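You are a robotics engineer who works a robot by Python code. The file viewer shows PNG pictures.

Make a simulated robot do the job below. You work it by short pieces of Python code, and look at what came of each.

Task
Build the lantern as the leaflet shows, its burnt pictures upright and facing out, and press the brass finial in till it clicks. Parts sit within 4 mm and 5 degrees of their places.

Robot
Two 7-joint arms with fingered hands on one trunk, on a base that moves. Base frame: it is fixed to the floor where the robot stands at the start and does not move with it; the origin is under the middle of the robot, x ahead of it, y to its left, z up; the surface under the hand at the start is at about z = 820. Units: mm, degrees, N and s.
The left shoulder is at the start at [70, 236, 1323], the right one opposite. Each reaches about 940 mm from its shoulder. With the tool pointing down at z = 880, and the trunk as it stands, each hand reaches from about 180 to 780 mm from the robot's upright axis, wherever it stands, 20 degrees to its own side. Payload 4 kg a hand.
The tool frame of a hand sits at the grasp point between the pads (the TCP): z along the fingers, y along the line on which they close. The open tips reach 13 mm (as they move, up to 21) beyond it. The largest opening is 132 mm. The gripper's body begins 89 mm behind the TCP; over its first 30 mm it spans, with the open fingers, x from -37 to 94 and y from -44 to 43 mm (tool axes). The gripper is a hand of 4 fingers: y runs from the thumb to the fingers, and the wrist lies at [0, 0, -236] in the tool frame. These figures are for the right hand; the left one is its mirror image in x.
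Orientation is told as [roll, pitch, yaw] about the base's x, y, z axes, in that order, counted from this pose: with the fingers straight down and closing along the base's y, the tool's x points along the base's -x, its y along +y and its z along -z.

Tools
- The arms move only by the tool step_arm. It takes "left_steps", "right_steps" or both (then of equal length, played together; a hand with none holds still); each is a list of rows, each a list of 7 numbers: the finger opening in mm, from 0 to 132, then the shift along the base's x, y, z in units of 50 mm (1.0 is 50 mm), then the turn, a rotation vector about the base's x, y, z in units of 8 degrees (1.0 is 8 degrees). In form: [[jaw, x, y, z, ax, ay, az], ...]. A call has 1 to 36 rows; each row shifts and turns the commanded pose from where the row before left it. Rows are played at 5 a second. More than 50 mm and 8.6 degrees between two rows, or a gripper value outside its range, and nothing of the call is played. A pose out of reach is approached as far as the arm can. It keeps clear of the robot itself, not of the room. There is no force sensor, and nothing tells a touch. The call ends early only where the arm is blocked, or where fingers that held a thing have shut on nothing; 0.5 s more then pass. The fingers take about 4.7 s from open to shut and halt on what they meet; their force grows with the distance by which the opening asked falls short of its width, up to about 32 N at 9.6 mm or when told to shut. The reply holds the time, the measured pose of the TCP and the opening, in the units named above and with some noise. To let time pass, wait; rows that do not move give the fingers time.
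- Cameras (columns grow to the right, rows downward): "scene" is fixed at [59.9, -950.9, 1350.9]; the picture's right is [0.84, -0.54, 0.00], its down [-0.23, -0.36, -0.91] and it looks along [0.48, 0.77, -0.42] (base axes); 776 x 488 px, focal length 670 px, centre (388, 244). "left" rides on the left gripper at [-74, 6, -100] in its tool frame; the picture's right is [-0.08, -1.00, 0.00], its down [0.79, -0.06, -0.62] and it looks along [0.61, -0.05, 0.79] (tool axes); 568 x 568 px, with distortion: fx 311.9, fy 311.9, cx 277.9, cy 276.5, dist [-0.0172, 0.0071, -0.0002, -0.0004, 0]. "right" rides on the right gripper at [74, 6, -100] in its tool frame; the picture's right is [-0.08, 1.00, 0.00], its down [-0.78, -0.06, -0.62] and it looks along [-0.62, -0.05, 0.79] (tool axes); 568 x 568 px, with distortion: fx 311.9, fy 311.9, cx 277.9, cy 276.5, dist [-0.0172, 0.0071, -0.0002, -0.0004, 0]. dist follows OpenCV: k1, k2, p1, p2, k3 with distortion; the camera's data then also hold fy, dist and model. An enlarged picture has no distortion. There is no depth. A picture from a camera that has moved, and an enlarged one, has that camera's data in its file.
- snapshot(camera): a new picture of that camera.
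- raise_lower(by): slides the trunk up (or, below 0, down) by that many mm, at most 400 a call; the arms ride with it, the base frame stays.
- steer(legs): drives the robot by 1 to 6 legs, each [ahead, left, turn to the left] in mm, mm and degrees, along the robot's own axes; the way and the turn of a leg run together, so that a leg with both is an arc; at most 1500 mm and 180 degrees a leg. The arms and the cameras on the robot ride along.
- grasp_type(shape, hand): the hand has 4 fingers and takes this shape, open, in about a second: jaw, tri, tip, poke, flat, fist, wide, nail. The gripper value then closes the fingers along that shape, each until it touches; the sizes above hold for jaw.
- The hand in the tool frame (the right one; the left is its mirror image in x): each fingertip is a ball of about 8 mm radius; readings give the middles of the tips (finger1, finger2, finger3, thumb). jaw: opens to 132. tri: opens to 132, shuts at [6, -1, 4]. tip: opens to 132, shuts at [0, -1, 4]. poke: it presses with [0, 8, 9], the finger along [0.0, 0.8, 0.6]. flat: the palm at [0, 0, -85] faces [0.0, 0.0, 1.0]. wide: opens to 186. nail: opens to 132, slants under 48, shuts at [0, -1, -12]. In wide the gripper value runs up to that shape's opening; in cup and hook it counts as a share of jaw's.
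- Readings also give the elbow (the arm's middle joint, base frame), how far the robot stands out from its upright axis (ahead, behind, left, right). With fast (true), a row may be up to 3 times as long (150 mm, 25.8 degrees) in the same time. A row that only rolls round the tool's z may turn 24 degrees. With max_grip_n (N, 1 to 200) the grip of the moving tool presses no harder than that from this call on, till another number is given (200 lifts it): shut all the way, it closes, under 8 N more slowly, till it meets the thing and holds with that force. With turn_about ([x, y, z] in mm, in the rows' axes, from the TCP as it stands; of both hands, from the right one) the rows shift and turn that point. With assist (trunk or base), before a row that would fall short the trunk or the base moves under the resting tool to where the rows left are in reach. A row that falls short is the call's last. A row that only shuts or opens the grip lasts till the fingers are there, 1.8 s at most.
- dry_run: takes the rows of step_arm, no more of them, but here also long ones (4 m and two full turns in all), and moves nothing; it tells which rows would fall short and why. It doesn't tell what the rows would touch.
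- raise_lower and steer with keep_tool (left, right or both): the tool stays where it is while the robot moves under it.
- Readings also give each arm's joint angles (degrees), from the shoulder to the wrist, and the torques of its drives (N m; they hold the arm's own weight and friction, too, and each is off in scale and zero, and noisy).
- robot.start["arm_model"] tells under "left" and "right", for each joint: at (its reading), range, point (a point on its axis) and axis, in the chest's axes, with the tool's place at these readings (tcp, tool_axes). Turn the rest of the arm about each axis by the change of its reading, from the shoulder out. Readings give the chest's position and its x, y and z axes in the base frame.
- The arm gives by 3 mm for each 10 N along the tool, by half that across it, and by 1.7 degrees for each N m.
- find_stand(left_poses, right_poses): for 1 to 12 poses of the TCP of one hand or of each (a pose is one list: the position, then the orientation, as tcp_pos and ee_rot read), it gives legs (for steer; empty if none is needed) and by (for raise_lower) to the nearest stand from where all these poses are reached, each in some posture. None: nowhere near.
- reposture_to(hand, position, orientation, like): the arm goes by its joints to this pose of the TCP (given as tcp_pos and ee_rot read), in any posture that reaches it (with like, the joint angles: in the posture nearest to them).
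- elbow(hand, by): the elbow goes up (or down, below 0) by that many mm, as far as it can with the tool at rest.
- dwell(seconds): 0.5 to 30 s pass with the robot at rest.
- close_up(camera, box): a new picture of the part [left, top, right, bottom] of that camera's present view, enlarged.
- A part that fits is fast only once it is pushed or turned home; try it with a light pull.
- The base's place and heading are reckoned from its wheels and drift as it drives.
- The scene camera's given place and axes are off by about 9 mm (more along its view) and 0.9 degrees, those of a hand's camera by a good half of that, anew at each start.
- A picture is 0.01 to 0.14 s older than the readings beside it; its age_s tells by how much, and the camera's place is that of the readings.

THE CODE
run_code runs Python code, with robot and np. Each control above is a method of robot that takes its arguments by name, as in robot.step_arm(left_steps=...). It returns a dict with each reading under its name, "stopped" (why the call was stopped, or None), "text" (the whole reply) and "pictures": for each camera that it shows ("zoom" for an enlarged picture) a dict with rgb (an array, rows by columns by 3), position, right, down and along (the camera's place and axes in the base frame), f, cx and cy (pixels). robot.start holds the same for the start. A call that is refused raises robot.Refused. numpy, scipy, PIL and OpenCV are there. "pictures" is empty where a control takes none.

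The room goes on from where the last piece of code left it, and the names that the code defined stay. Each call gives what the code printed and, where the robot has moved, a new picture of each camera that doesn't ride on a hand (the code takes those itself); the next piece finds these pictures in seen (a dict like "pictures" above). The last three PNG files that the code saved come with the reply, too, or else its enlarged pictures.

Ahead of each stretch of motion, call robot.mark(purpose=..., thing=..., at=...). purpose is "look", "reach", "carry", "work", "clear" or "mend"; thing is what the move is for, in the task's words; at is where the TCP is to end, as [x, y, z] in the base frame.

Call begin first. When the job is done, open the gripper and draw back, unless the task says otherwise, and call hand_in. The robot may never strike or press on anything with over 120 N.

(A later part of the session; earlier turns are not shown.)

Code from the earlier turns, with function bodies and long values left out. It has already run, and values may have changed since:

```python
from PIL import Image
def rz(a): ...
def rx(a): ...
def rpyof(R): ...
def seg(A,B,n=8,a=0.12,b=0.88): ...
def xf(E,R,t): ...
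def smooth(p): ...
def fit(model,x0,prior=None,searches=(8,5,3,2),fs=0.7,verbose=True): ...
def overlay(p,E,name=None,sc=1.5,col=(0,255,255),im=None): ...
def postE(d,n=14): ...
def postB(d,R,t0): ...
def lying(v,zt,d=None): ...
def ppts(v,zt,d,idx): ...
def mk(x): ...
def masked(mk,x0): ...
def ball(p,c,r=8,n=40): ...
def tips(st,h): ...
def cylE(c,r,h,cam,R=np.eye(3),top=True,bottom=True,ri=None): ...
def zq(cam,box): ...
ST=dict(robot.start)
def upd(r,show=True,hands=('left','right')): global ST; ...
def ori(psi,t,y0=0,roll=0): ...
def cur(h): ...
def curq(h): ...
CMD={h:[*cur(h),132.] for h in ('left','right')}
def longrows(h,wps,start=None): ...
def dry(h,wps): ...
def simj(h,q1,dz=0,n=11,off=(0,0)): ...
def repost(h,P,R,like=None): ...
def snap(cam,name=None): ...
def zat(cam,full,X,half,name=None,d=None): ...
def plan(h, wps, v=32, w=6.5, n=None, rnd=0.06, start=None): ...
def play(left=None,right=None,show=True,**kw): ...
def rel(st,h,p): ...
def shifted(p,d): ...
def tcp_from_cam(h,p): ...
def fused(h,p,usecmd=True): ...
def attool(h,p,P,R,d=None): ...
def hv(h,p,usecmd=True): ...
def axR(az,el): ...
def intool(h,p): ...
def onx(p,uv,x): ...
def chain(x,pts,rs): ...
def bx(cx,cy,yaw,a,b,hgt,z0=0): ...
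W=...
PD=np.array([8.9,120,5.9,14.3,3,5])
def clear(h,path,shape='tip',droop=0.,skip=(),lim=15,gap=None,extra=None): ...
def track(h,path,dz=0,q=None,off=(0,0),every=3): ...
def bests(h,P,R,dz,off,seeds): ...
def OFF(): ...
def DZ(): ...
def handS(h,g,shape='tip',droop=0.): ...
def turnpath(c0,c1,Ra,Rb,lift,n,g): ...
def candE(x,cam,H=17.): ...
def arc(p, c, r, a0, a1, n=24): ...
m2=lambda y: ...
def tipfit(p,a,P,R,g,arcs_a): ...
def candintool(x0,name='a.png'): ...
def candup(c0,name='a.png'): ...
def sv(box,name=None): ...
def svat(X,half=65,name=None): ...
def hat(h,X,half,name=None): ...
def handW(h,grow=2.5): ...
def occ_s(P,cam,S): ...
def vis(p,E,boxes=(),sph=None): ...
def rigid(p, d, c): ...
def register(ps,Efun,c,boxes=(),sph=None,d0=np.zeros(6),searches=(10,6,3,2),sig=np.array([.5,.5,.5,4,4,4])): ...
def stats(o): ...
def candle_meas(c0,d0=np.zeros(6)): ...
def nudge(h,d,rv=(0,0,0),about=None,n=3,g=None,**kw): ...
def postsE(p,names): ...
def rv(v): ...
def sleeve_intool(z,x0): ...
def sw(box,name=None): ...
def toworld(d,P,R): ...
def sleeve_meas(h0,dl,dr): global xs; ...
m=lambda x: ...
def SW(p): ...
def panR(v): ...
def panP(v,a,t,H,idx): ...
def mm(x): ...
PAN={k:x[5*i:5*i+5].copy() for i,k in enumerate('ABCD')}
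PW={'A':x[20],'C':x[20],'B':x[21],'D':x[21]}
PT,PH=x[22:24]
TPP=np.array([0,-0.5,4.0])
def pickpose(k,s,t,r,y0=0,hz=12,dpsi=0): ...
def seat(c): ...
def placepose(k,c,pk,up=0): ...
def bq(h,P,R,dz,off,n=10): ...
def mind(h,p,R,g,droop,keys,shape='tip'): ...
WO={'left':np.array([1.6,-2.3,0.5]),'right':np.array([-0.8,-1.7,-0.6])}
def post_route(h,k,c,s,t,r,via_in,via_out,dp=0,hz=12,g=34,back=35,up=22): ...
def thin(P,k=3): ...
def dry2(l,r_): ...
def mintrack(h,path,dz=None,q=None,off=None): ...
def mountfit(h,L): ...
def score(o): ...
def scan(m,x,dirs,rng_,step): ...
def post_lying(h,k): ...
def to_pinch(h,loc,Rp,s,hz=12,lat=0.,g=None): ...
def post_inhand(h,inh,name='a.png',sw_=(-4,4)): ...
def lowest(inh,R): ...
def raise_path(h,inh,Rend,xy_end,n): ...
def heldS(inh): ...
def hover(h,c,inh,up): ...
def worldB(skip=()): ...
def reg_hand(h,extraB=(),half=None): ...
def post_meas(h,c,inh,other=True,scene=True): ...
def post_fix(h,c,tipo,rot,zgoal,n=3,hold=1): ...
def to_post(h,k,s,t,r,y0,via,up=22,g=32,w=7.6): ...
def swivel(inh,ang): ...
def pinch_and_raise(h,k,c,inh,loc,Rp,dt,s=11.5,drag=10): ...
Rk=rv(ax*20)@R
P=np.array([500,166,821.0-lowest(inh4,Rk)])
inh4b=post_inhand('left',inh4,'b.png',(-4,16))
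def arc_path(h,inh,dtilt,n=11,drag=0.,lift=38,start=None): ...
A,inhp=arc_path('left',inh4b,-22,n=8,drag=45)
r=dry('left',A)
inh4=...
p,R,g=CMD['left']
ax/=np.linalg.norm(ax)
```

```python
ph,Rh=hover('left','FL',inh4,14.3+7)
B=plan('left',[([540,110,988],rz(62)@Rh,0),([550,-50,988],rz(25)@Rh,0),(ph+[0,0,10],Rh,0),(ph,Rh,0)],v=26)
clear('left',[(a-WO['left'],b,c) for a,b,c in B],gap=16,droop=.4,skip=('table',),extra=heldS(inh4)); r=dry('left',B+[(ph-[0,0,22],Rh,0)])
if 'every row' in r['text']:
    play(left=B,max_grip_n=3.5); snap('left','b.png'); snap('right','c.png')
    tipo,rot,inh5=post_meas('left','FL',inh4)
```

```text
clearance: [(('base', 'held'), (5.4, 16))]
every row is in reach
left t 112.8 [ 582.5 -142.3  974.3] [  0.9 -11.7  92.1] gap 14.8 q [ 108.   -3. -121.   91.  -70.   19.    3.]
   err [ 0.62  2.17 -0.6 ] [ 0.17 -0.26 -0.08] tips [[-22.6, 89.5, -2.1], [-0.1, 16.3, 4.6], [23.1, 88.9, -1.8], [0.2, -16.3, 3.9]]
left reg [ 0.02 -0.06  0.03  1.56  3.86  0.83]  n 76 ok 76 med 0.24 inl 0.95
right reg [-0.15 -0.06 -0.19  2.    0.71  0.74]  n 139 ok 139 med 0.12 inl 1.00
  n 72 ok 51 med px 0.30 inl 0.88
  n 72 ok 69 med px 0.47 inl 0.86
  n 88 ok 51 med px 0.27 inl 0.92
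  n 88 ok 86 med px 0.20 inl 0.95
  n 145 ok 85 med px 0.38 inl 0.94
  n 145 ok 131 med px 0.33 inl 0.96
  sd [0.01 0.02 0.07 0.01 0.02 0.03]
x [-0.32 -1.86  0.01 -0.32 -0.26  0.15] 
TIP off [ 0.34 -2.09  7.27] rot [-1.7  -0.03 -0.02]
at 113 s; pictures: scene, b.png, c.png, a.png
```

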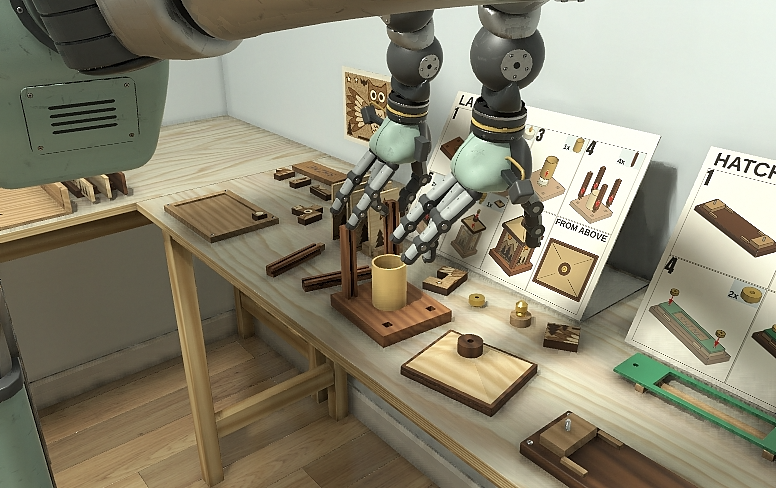

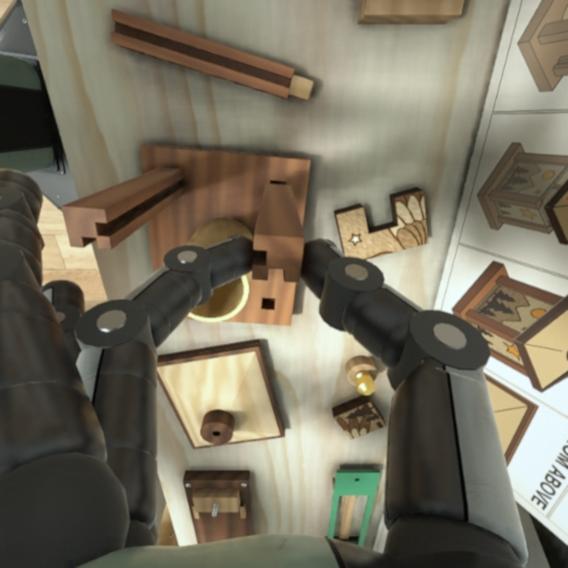

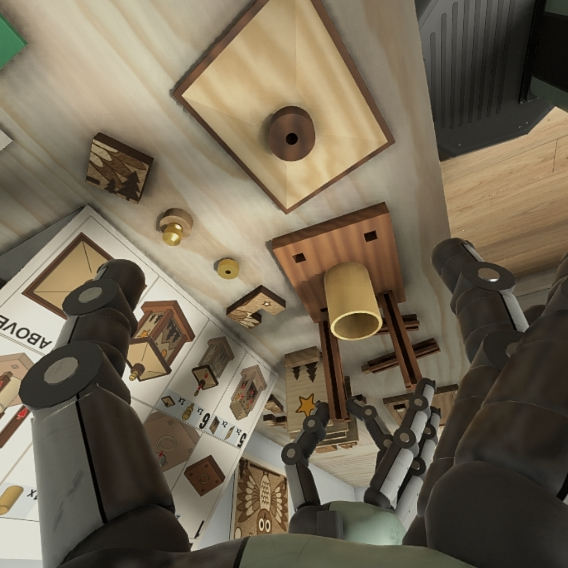

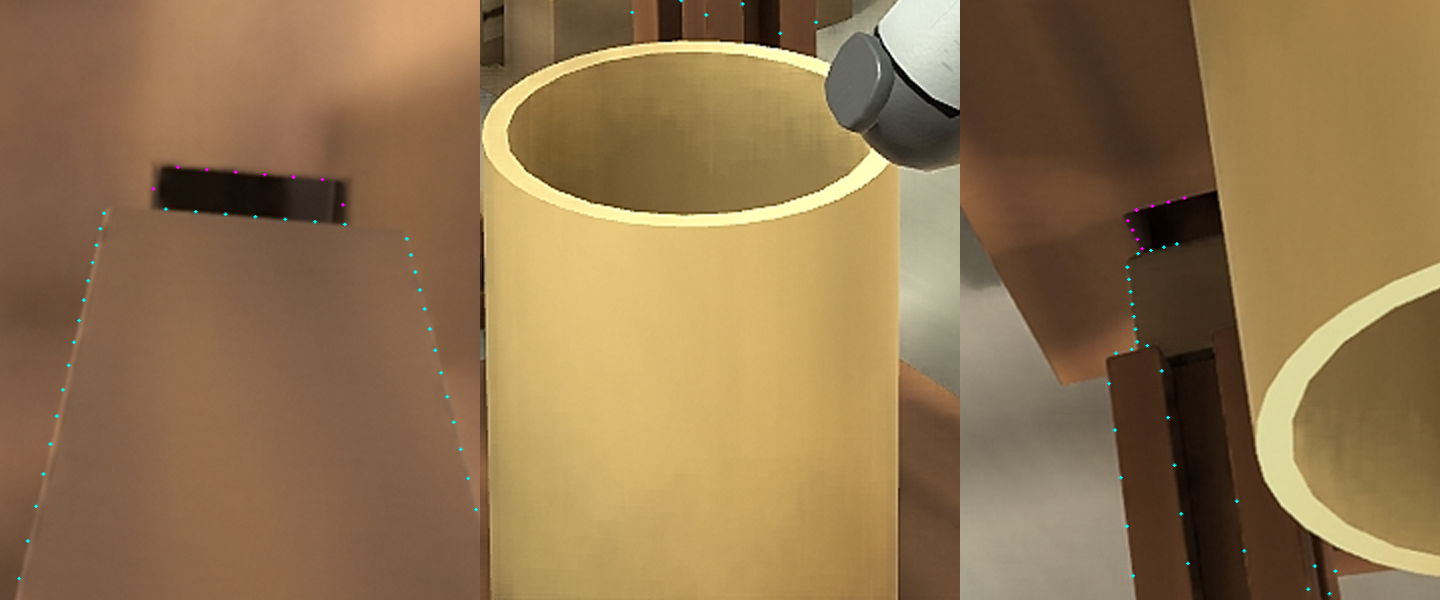

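```python
def post_insert(h,c,tipo,rot,inh,stop=0.5,**kw):
    nudge(h,[-tipo[0],-tipo[1],-3-tipo[2]],n=3)
    tipo,rot,inh=post_meas(h,c,inh,**kw)
    if tipo[2]<-1.5:
        nudge(h,[-np.radians(rot[1])*120,np.radians(rot[0])*120,-14.3-tipo[2]-stop],n=4)
        tipo,rot,inh=post_meas(h,c,inh,**kw)
    return tipo,rot,inh
post_fix('left','FL',tipo,rot*0.8,3.2,hold=2)
tipo,rot,inh5=post_meas('left','FL',inh5)
if np.abs(tipo[:2]).max()>0.5:
    post_fix('left','FL',tipo,rot*0,2.8,n=1,hold=2); tipo,rot,inh5=post_meas('left','FL',inh5)
if np.abs(tipo[:2]).max()<=0.5:
    tipo,rot,inh6=post_insert('left','FL',tipo,rot,inh5,stop=0.3)
svat([540,-140,950],65,'b.png');
```

```text
left t 113.9 [ 583.8 -143.9  971.1] [  0.9 -12.8  92. ] gap 14.8 q [ 108.   -5. -121.   90.  -70.   20.    3.]
   err [2.2  1.53 0.38] [-0.09 -0.24 -0.2 ] tips [[-22.6, 89.5, -2.1], [-0.1, 16.3, 4.6], [23.1, 88.9, -1.8], [0.2, -16.3, 3.9]]
left reg [-0.02 -0.06  0.06  0.97  3.17  0.71]  n 78 ok 77 med 0.19 inl 0.94
right reg [-0.13 -0.1  -0.22  1.96  0.91  0.87]  n 132 ok 132 med 0.12 inl 1.00
  n 73 ok 53 med px 0.68 inl 0.81
  n 73 ok 73 med px 0.42 inl 0.84
  n 79 ok 44 med px 0.25 inl 0.95
  n 79 ok 78 med px 0.25 inl 0.97
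  n 139 ok 81 med px 0.43 inl 0.91
  n 139 ok 129 med px 0.36 inl 0.93
  sd [0.02 0.02 0.07 0.01 0.02 0.03]
x [ 0.11 -0.56 -0.36 -0.08  0.02  0.01] 
TIP off [ 0.24 -2.82  3.34] rot [-1.1  -0.07 -0.35]
left t 114.6 [ 582.  -142.1  969.3] [  0.9 -12.8  92. ] gap 14.8 q [ 108.   -4. -122.   90.  -70.   19.    3.]
   err [ 0.65  0.51 -0.89] [-0.09 -0.24 -0.2 ] tips [[-22.6, 89.5, -2.1], [-0.1, 16.3, 4.6], [23.1, 88.9, -1.8], [0.2, -16.3, 3.9]]
left reg [-0.06 -0.05  0.06  1.6   2.98  0.88]  n 76 ok 75 med 0.20 inl 0.92
right reg [-0.16 -0.1  -0.23  1.96  0.83  0.73]  n 132 ok 132 med 0.11 inl 1.00
  n 73 ok 53 med px 0.40 inl 0.74
  n 73 ok 71 med px 0.47 inl 0.86
  n 81 ok 46 med px 0.23 inl 0.93
  n 81 ok 81 med px 0.23 inl 0.94
  n 140 ok 80 med px 0.39 inl 0.95
  n 140 ok 132 med px 0.29 inl 0.96
  sd [0.01 0.02 0.07 0.01 0.02 0.03]
x [-0.03  0.25  0.18  0.03 -0.07 -0.06] 
TIP off [-0.51  0.22  2.39] rot [-0.9  -0.04 -0.18]
at 115 s; pictures: scene, a.png, b.png
```

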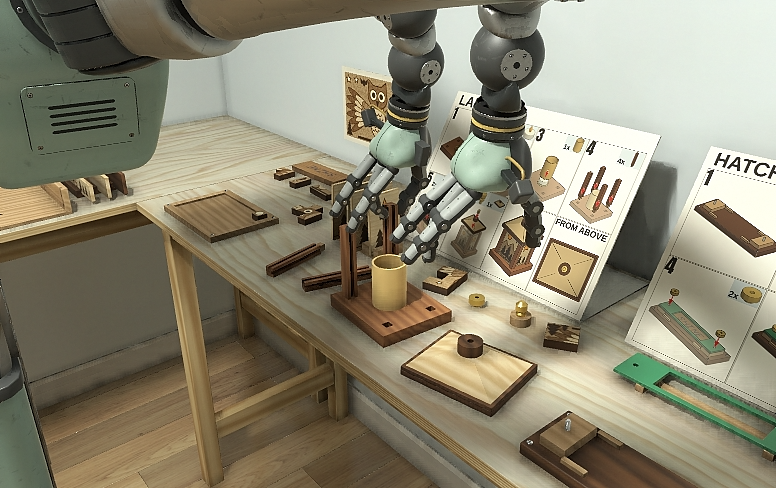

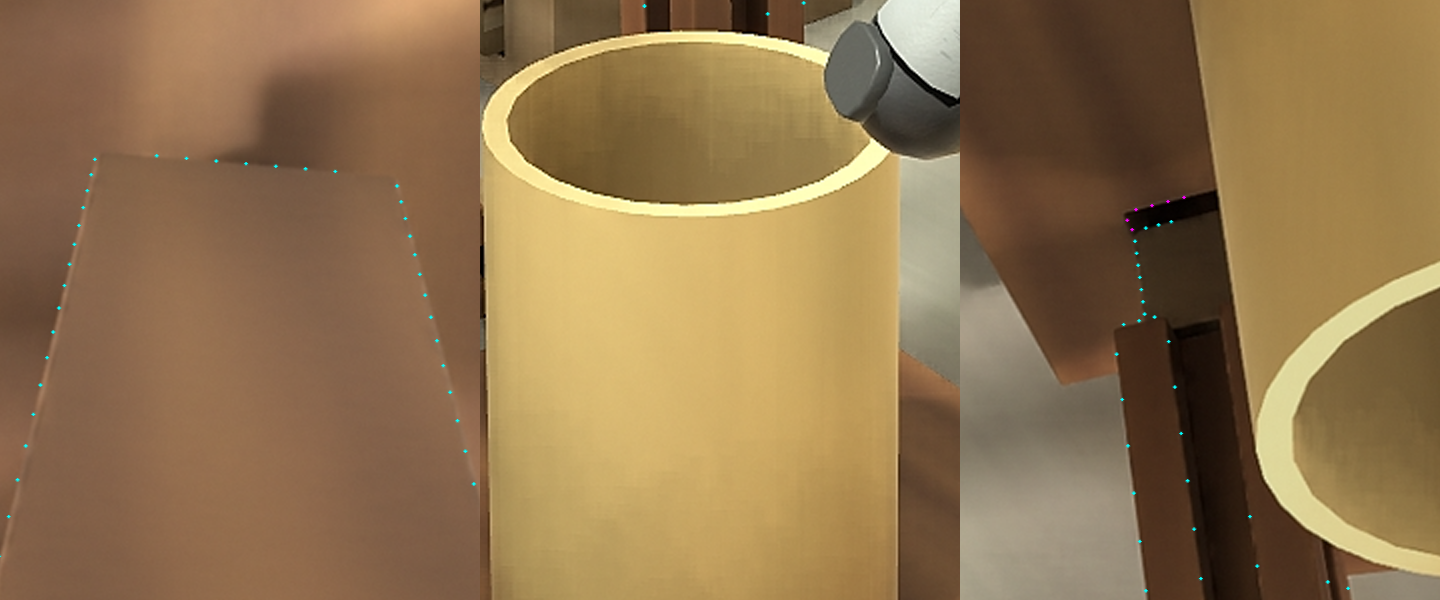

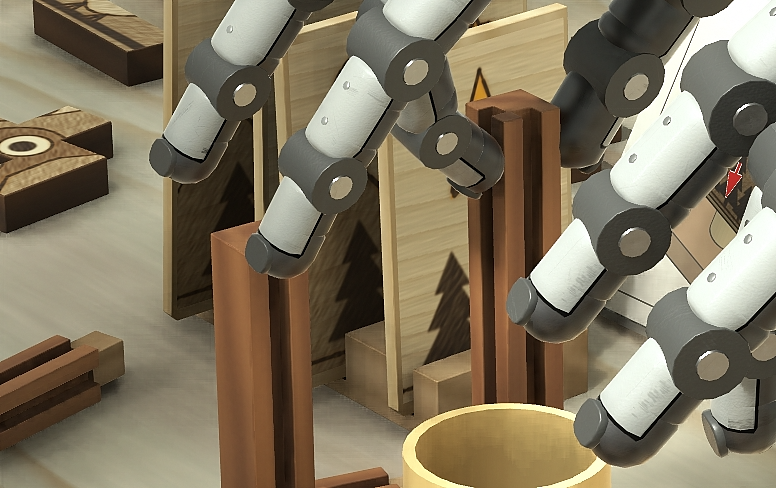

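```python
tipo,rot,inh6=post_insert('left','FL',tipo,rot,inh5,stop=0.5)
svat([540,-140,950],65,'b.png');
```

```text
left t 115.5 [ 582.4 -141.8  964.3] [  0.9 -12.8  92. ] gap 14.8 q [ 108.   -5. -123.   90.  -69.   20.    3.]
   err [ 0.54  1.03 -0.49] [-0.09 -0.24 -0.2 ] tips [[-22.6, 89.5, -2.1], [-0.1, 16.3, 4.6], [23.1, 88.9, -1.8], [0.2, -16.3, 3.9]]
left reg [-0.06 -0.03  0.06  1.01  2.93  0.86]  n 77 ok 76 med 0.23 inl 0.96
right reg [-0.12 -0.07 -0.21  2.    0.76  0.85]  n 132 ok 132 med 0.11 inl 1.00
  n 73 ok 51 med px 0.69 inl 0.73
  n 73 ok 71 med px 0.55 inl 0.79
  n 75 ok 39 med px 0.30 inl 0.85
  n 75 ok 75 med px 0.30 inl 0.89
  n 130 ok 71 med px 0.43 inl 0.87
  n 130 ok 127 med px 0.32 inl 0.94
  sd [0.02 0.02 0.07 0.01 0.02 0.03]
x [ 0.17 -0.03 -0.19 -0.01  0.05  0.1 ] 
TIP off [-0.11  0.06 -3.  ] rot [-0.94 -0.19 -0.37]
left t 116.6 [ 583.6 -143.6  952.5] [  1.  -12.9  92. ] gap 14.8 q [ 106.   -6. -124.   89.  -68.   19.    3.]
   err [ 1.35  1.2  -0.49] [ 0.   -0.14 -0.18] tips [[-22.6, 89.5, -2.1], [-0.1, 16.3, 4.6], [23.1, 88.9, -1.8], [0.1, -15.8, 3.0]]
left reg [-0.05  0.02  0.05  1.21  3.29  0.85]  n 77 ok 77 med 0.24 inl 0.95
right reg [-0.14 -0.07 -0.19  1.99  0.8   0.73]  n 132 ok 132 med 0.11 inl 1.00
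  n 66 ok 47 med px 0.27 inl 0.77
  n 66 ok 66 med px 0.61 inl 0.73
  n 59 ok 27 med px 0.38 inl 0.85
  n 59 ok 58 med px 0.27 inl 0.93
  n 113 ok 59 med px 0.32 inl 0.88
  n 113 ok 112 med px 0.30 inl 0.96
  sd [0.01 0.04 0.08 0.01 0.02 0.03]
x [-0.24  0.99  0.03 -0.14 -0.13  0.7 ] 
TIP off [  0.14   0.43 -14.25] rot [ 0.14  0.18 -0.32]
at 117 s; pictures: scene, a.png, b.png
```

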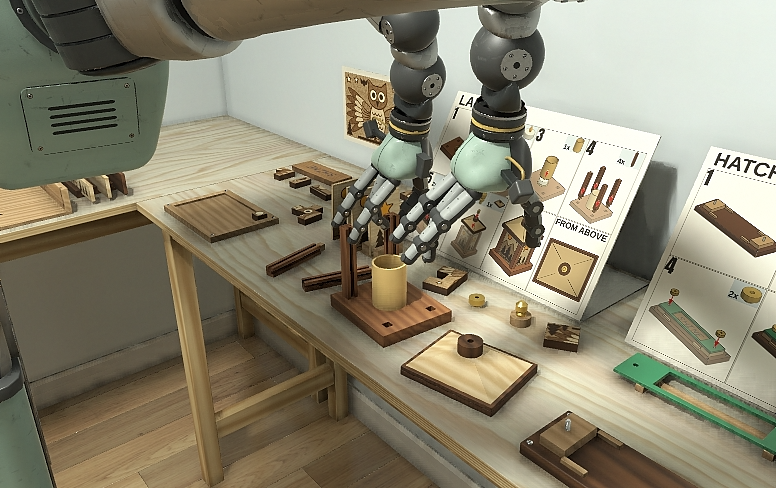

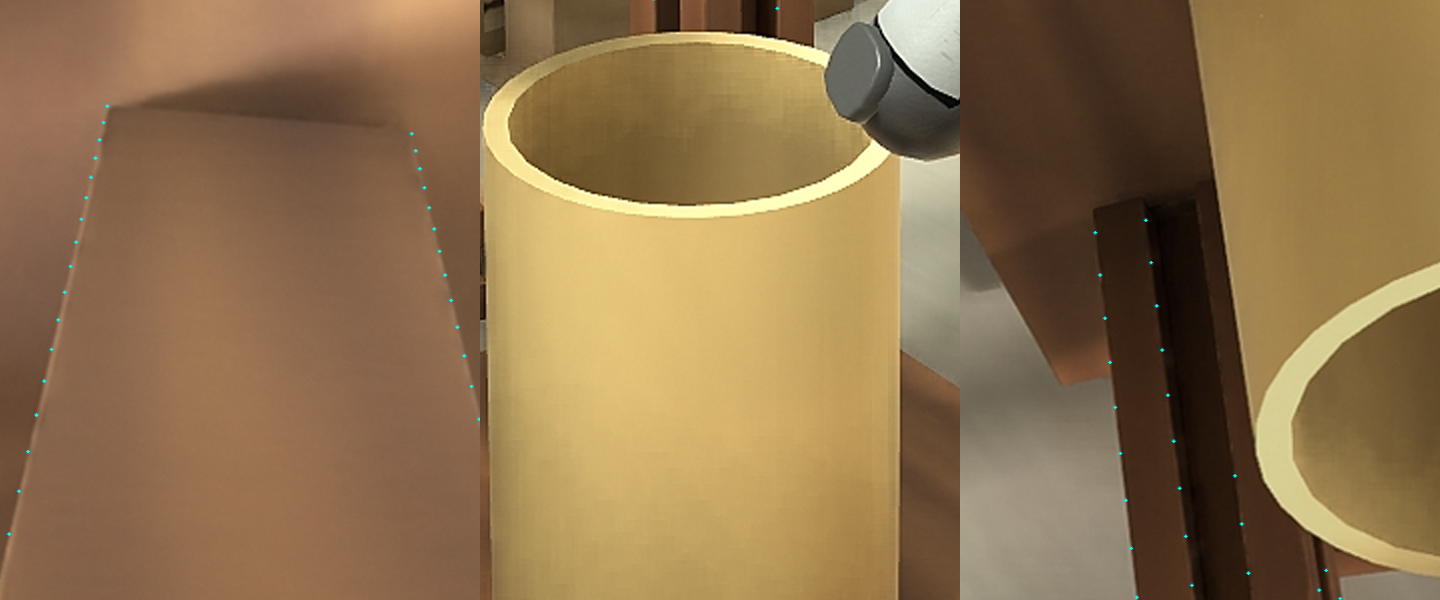

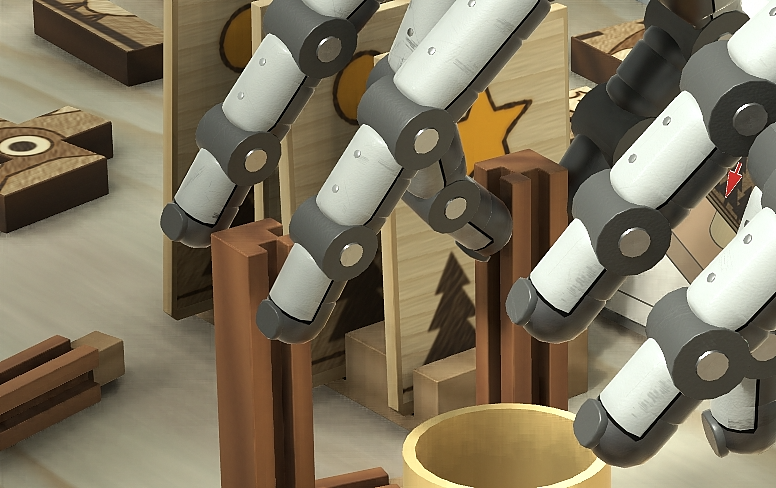

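```python
def release_post(h,c):
    Rs,ts=seat(c); W['post'+c]=(Rs,ts,(-9,-9,0),(9,9,120)); p,R,g=CMD[h]
    robot.mark(purpose='clear',thing='post',at=[float(v) for v in p+[0,0,32]])
    play(**{h:[(p,R,30)]},show=False)
def offW(h,P): return [(a-WO[h],b,c) for a,b,c in P]
WO['left']=np.array([-2.0,-3.8,-0.8])
release_post('left','FL')
A,pk=to_post('left','P2',12.5,5,0,0,[([490,0,975],0.7)],g=30)
clear('left',offW('left',A)); r=dry('left',A+[(*pk,30)])
if 'every row' in r['text']:
    robot.mark(purpose='reach',thing='third post',at=[float(v) for v in pk[0]])
    play(left=A); x,loc,Rp,inh=post_lying('left','P2')
```

```text
clearance: [(('postFL', 'f2'), (5.6, 0)), (('postFL', 'th'), (7.4, 0)), (('P2', 'th'), (13.2, 13)), (('P2', 'f2'), (13.4, 13))]
every row is in reach
left t 122.3 [445.6  31.8 857.4] [-0.2 -4.9 19.8] gap 29.2 q [  91.   36. -126.  130.  -62.  -27.  -72.]
   err [-0.68  1.94 -0.78] [-0.22  0.03  0.09] tips [[-22.5, 101.5, -12.0], [-0.5, 23.6, 4.4], [23.2, 102.6, -11.7], [0.2, -25.2, 3.4]]
  n 114 ok 40 med px 0.30 inl 0.82
  n 114 ok 24 med px 0.32 inl 0.75
  sd [0.13 0.08 0.23 0.03]
post [549.39  66.28 830.69  19.62] vs [ 1.4   0.55  1.59 -0.07] pinch: height 32.29 left 0.42 from end 11.66
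at 122 s; pictures: scene, b.png
```

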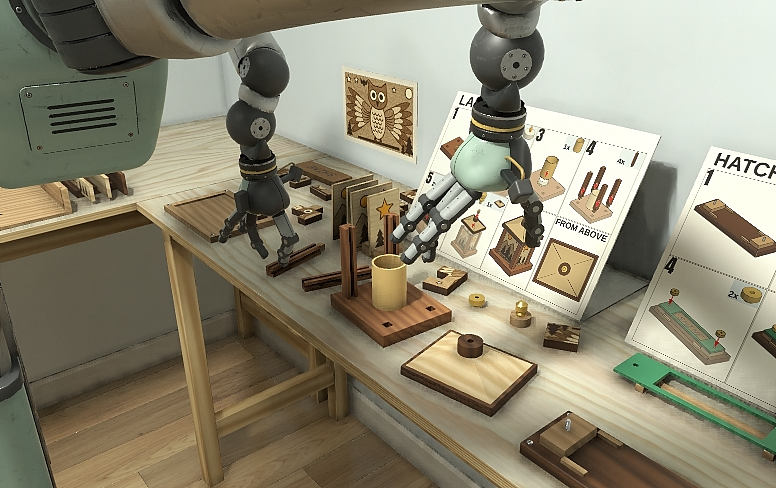

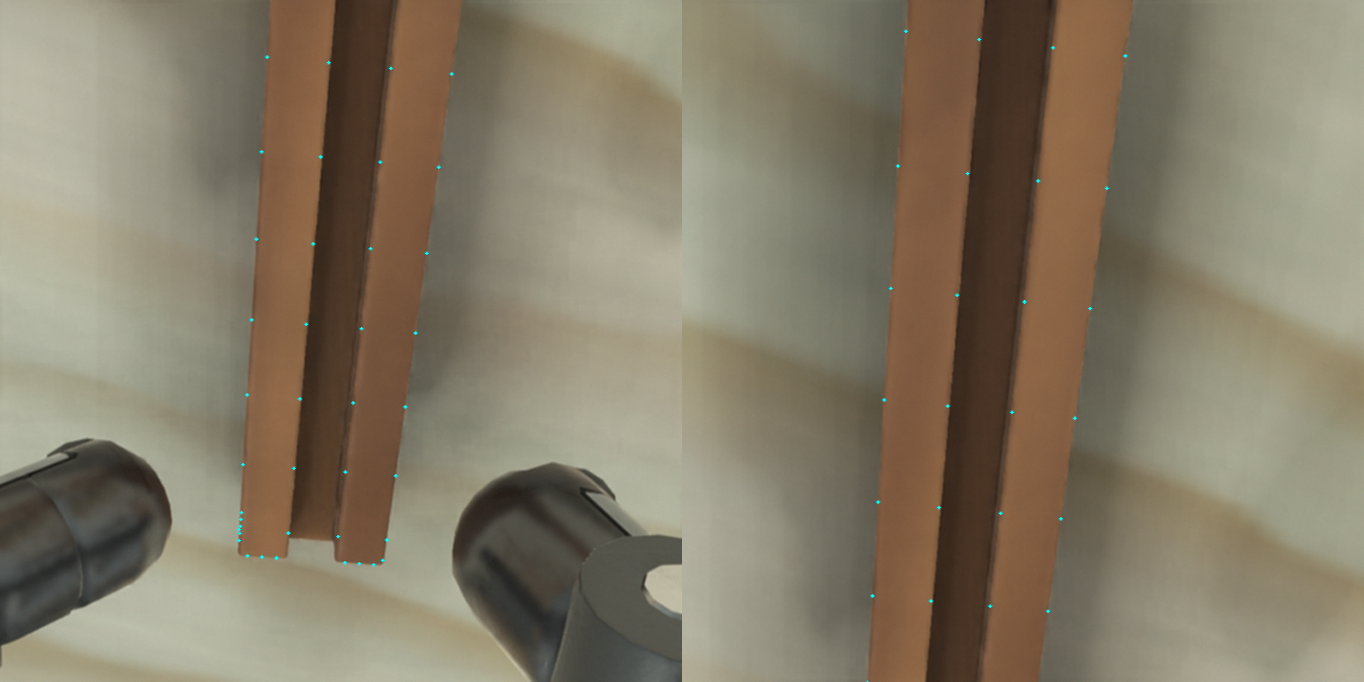

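```python
play(left=to_pinch('left',loc,Rp,12.5,11.3,0.0))
x,loc,Rp,inh=post_lying('left','P2')
def pinch_and_raise(h,k,c,inh,loc,Rp,dt,s=12.5,drag=10,F=2.5):
    p,R,g=CMD[h]; d=Rp@[0,-loc[1],120-s-loc[2]]; q=p+d; inh=(inh[0],inh[1]-R.T@d)
    A,inhp=arc_path(h,inh,dt,drag=drag,start=(q,R,0)); clear(h,offW(h,A[2:]),gap=16,droop=.4,skip=(k,)); assert 'every row' in dry(h,A)['text']
    play(**{h:[(q,R,21),(q,R,0)]},max_grip_n=F)
    if ST[h+'_finger_gap']>18: play(**{h:[(q,R,0)]*3})
    assert 12<ST[h+'_finger_gap']<18.5
    del W[k]
    robot.mark(purpose='carry',thing='post to its hole in the base',at=[float(v) for v in hover(h,c,inhp,0)[0]])
    play(**{h:A}); svat(CMD[h][0]-[0,0,55],80,'c.png')
    return post_inhand(h,inhp,'b.png',(-30,10))
assert loc[0]+PD[0]<13.2
inh4=pinch_and_raise('left','P2','FR',inh,loc,Rp,3,drag=45)
```

```text
left t 123.6 [448.8  29.  835.9] [-0.2 -4.9 19.8] gap 29.2 q [  88.   35. -127.  127.  -60.  -28.  -74.]
   err [ 1.59 -0.75 -1.29] [-0.22  0.03  0.09] tips [[-22.5, 101.5, -12.0], [-0.5, 23.6, 4.4], [23.2, 102.6, -11.7], [0.2, -25.2, 3.4]]
  n 106 ok 36 med px 0.37 inl 0.78
  n 106 ok 22 med px 0.49 inl 0.77
  sd [0.13 0.07 0.18 0.03]
post [549.52  65.95 830.13  19.6 ] vs [ 1.53  0.23  1.03 -0.09] pinch: height 11.44 left -0.86 from end 12.4
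clearance: []
every row is in reach
left t 125.5 [450.   31.6 837.1] [-0.2 -4.9 19.8] gap 13.8 q [  88.   36. -127.  127.  -60.  -28.  -74.]
   err [ 2.98  1.01 -0.09] [-0.22  0.03  0.09] tips [[-22.6, 99.3, -9.2], [-0.3, 15.1, 4.8], [22.9, 98.5, -9.8], [-0.1, -17.0, 3.7]]
left t 128.6 [522.2  58.  984.7] [-0.1 -2.  19.7] gap 13.7 q [ 108.   44. -118.  127.  -71.   -0.  -80.]
   err [ 2.04  1.5  -1.29] [-0.1  -0.04  0.01] tips [[-23.4, 92.5, -4.0], [-0.3, 15.1, 4.8], [23.1, 93.2, -5.0], [-0.1, -17.0, 3.7]]
  n 133 ok 51 med px 0.10 inl 0.88
  n 133 ok 22 med px 0.10 inl 0.91
  sd [0.03 0.22 0.32 0.18 0.03 0.3 ]
in-hand change (about g1,g2,axis; shift) [-0.1  11.53 -2.47  0.31  0.29  0.08]
at 129 s; pictures: scene, c.png, b.png
```

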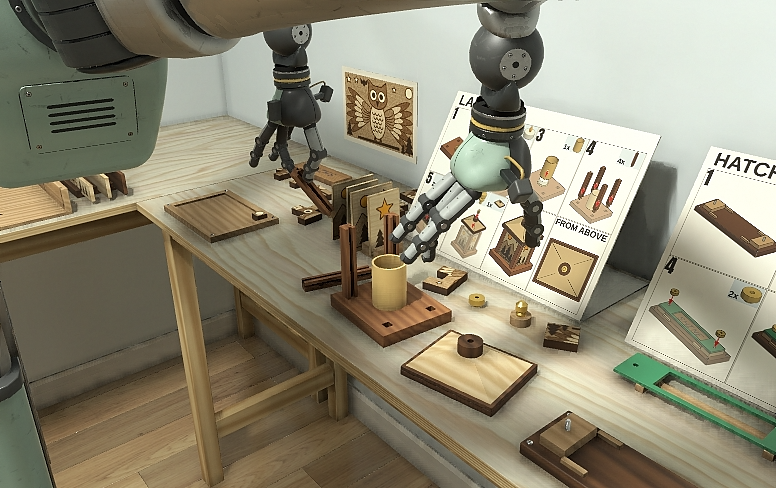

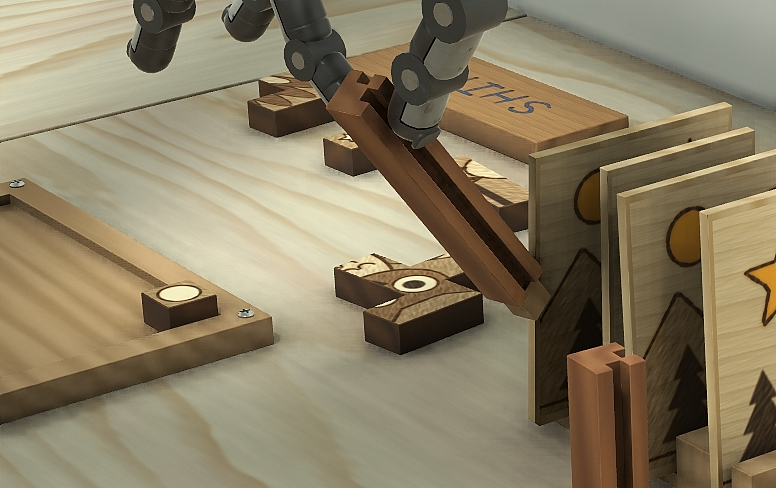

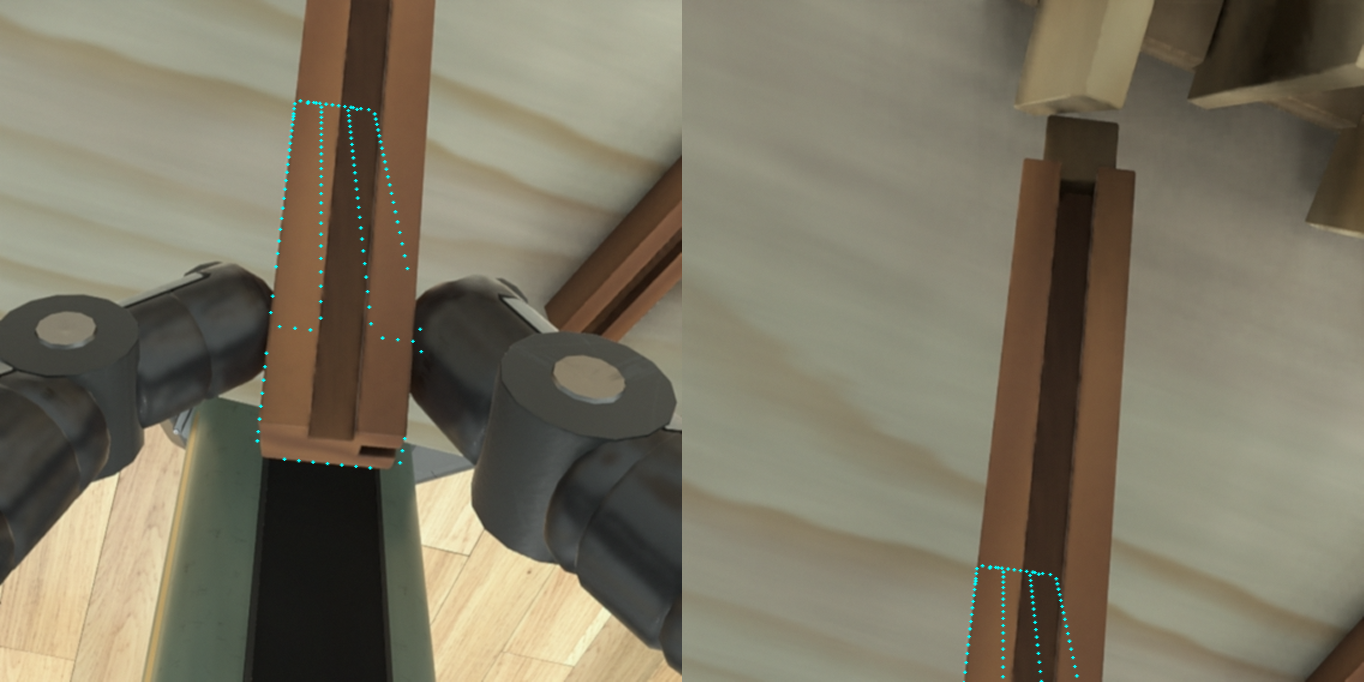

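```python
inh4=post_inhand('left',inh,'b.png',(35,65)); P_,R_=cur('left'); print('tip',P_+R_@(inh4[1]+inh4[0]@[5.9,0,-15])-WO['left'])
def panE(a,t=None,H=None,n=12):
    t=PT if t is None else t; H=PH if H is None else H
    return np.vstack([seg((sx*a,sy*t,0),(sx*a,sy*t,H),n+4,.04,.96) for sx in(-1,1) for sy in(-1,1)]+[seg((-a,sy*t,z),(a,sy*t,z),n,.05,.95) for sy in(-1,1) for z in(0,H)])
def panB(k,R,t): return [(R,t,(-PW[k],-PT,0),(PW[k],PT,PH))]
s=sw([305,168,435,250]); E=np.vstack([xf(panE(PW[k]),panR(v),v[:3]) for k,v in PAN.items()]); overlay(s,E[vis(s,E,sum([panB(k,panR(v),v[:3]) for k,v in PAN.items()],[]))],'a.png')
ph,Rh=hover('left','FR',inh4,14.3+7); print(rpyof(Rh))
p,R,g=CMD['left']
B=plan('left',[(p+[-25,-9,0],rv(R[:,1]*8)@R,0),([470,-40,988],rz(-140)@Rh,0),([462,-200,988],rz(-80)@Rh,0),([520,-255,988],rz(-45)@Rh,0),(ph+[0,0,10],Rh,0),(ph,Rh,0)],v=26,w=7.5)
print(len(B)); clear('left',offW('left',B),gap=16,droop=.4,skip=('table',),extra=heldS(inh4)); r=dry('left',thin(B,2)+[(ph-[0,0,22],Rh,0)]); mintrack('left',thin(B,2)+[(ph-[0,0,22],Rh,0)]);
```

```text
n 155 ok 52 med px 0.43 inl 0.69
  n 155 ok 37 med px 0.32 inl 0.70
  sd [0.03 0.17 0.31 0.3  0.03 0.05]
in-hand change (about g1,g2,axis; shift) [-2.42 40.63 -0.62 -1.05 -0.61 -0.2 ]
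tip [611.44  86.91 898.62]
[   3.48   44.37 -174.48]
29
clearance: [(('panD', 'held'), (-2.4, 0)), (('base', 'held'), (5.4, 28))]
every row is in reach
   margins [16, 19, 22, 25, 31, 24, 17, 12, 11, 14, 18, 8, 5, 2, 1, 1] [ 100.  -22. -123.  102.  -80.  -35.  135.]
at 129 s; pictures: scene, b.png, a.png
```

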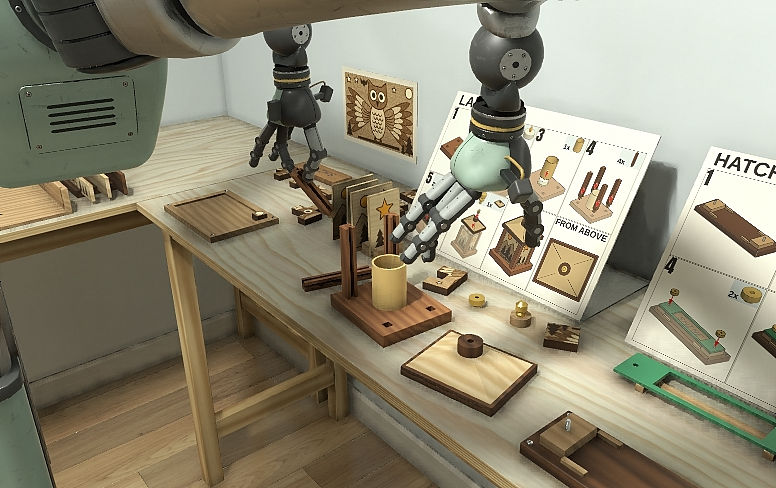

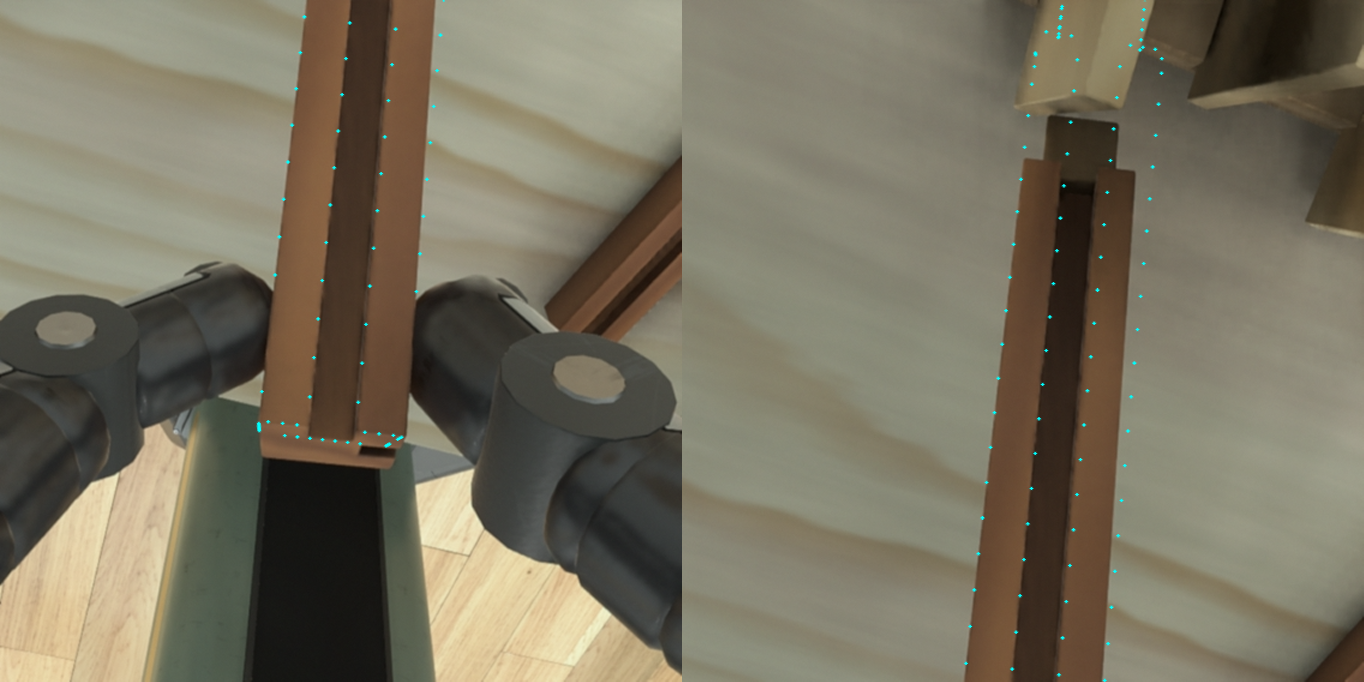

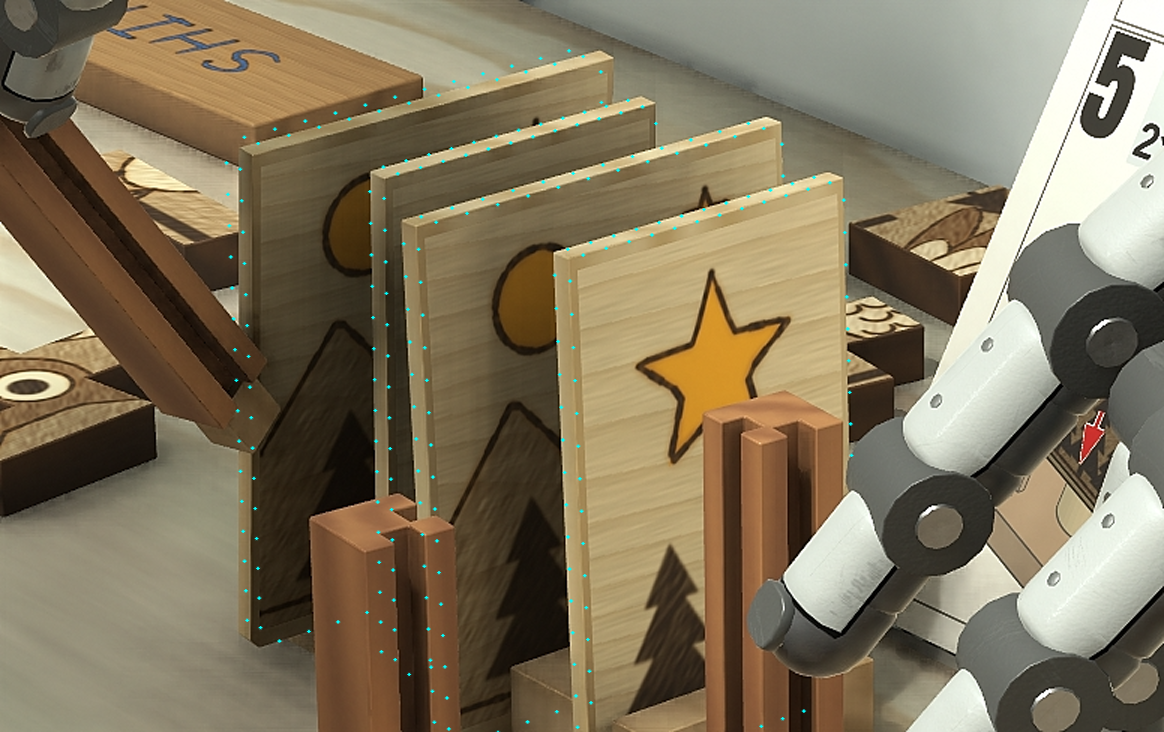

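```python
def post_inhand(h,inh,name='a.png',sw_=(-4,4)):
    zs_=[intool(h,zq(h,b)) for b in ([170,150,390,370],[170,0,390,220],[170,300,390,520])]; full=intool(h,zq(h,[0,0,568,568]))
    for p in zs_+[full]: smooth(p)
    E0=postE(PD,24); R0_,t0=inh; P,Rh=cur(h); c=np.array([0,0,4.])
    def pose(x): Q=R0_@rv([0,x[1],0])@rv([x[0],0,x[2]])@R0_.T; return Q@R0_,c+Q@(t0-c+R0_@x[3:6])
    def mk(x,ps):
        Rr,tr=pose(x); k=vis(attool(h,full,P,Rh),xf(E0,Rh@Rr,P+Rh@tr),postB(PD,Rh@Rr,P+Rh@tr))
        return lambda x:[(p,xf(E0[k],*pose(x))) for p in ps]
    b=(-1,None)
    for t in np.arange(sw_[0],sw_[1]+.01,0.4):
        m=mk(np.eye(6)[1]*t,[full])
        for a in np.arange(-3,3.1,0.4):
            for l in (-1,0,1):
                x=np.array([a,t,0,0,l,0.]); o=m(x); s=score(o)/np.sqrt(len(o[0][1]))
                if s>b[0]: b=(s,x)
    x=b[1]; x1=x.copy(); pr=lambda x:(x-np.eye(6)[1]*x1[1])/[2,2,2,.7,.7,.7]
    x=fit(mk(x,[full]),x,pr,searches=(4,2),verbose=False); m=mk(x,zs_); x=fit(m,x,pr,searches=(6,4,3,2)); print('in-hand change (about g1,g2,axis; shift)',x)
    Image.fromarray(np.hstack([overlay(*a,sc=1.2) for a in m(x)[:2]])).save(name); return pose(x)
inh4=post_inhand('left',inh,'b.png',(42,68)); print('tip',P_+R_@(inh4[1]+inh4[0]@[5.9,0,-15])-WO['left'],'pinch',inh4[0].T@(TPP-inh4[1]))
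def routeFR(ih,first):
    ph,Rh=hover('left','FR',ih,14.3+7); print(rpyof(Rh))
    B=plan('left',first+[([470,-40,988],rz(-140)@Rh,0),([462,-200,988],rz(-80)@Rh,0),([520,-255,988],rz(-45)@Rh,0),(ph+[0,0,10],Rh,0),(ph,Rh,0)],v=26,w=7.5)
    print(len(B)); clear('left',offW('left',B),gap=16,droop=.4,skip=('table',),extra=heldS(ih)); r=dry('left',thin(B,2)+[(ph-[0,0,22],Rh,0)]); mintrack('left',thin(B,2)+[(ph-[0,0,22],Rh,0)]); return B,r
B,r=routeFR(inh4,[(p+[-25,-9,0],rv(R[:,1]*8)@R,0)])
```

```text
n 147 ok 67 med px 0.25 inl 0.99
  n 147 ok 103 med px 0.32 inl 0.93
  sd [0.02 0.08 0.19 0.19 0.02 0.06]
in-hand change (about g1,g2,axis; shift) [-2.11 50.7   0.54 -0.74 -0.84  1.31]
tip [595.73  81.92 885.49] pinch [  3.28  -0.02 106.27]
[   2.59   34.35 -176.6 ]
27
clearance: [(('base', 'held'), (5.4, 26)), (('panD', 'held'), (13.3, 0))]
every row is in reach
   margins [16, 19, 22, 27, 23, 18, 14, 14, 17, 21, 16, 13, 10, 9, 8] [ 100.  -15. -119.  102.  -72.  -28.  121.]
at 129 s; pictures: scene, b.png
```

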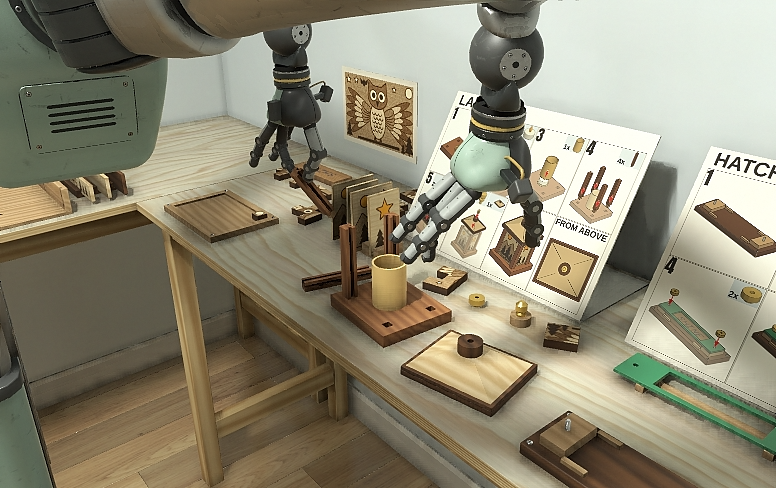

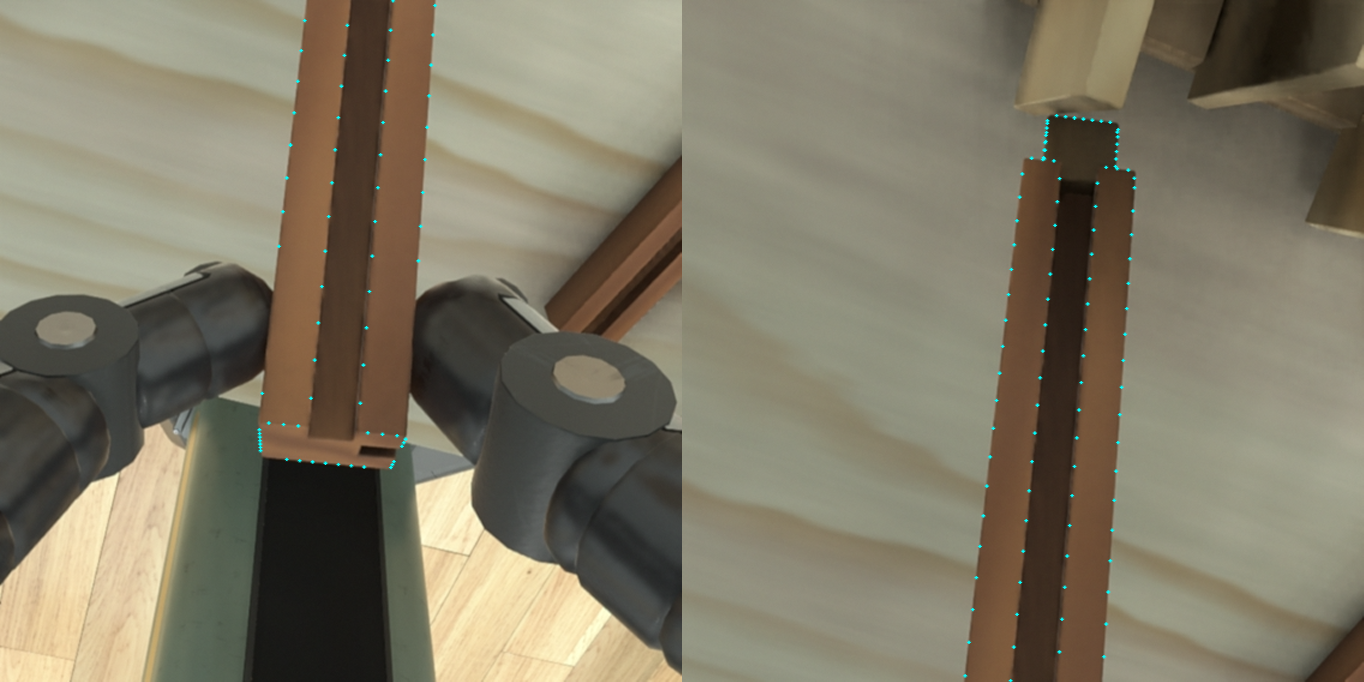

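```python
play(left=B,max_grip_n=4); print(ST['left_elbow']); snap('left','b.png'); snap('right','c.png')
tipo,rot,inh5=post_meas('left','FR',inh4)
```

```text
left t 134.9 [ 579.3 -244.1  970.4] [   2.3   34.2 -176.8] gap 13.3 q [ 102.  -13. -115.  105.  -76.  -27.  122.]
   err [ 0.14  0.58 -0.49] [ 0.23  0.16 -0.04] tips [[-22.5, 86.9, 0.8], [-0.3, 15.1, 4.8], [23.1, 86.6, -1.3], [-0.1, -17.0, 3.7]]
[502.5, -17.8, 1376.0]
left reg [ 0.04 -0.04 -0.09  1.47  3.79  5.1 ]  n 91 ok 16 med 0.14 inl 1.00
right reg [-0.21 -0.05 -0.2   1.8   1.04  0.4 ]  n 105 ok 103 med 0.16 inl 0.99
  n 132 ok 60 med px 0.66 inl 0.68
  n 132 ok 70 med px 0.48 inl 0.79
  n 93 ok 65 med px 0.47 inl 0.80
  n 93 ok 25 med px 0.63 inl 0.84
  n 42 ok 28 med px 0.76 inl 0.64
  n 42 ok 23 med px 0.37 inl 0.96
  sd [0.02 0.03 0.13 0.04 0.03 0.03]
x [ 0.17 -3.94  0.48  1.36  0.03 -0.45] 
TIP off [-7.53 -0.21 10.73] rot [-0.12  4.04  0.35]
at 135 s; pictures: scene, b.png, c.png, a.png
```

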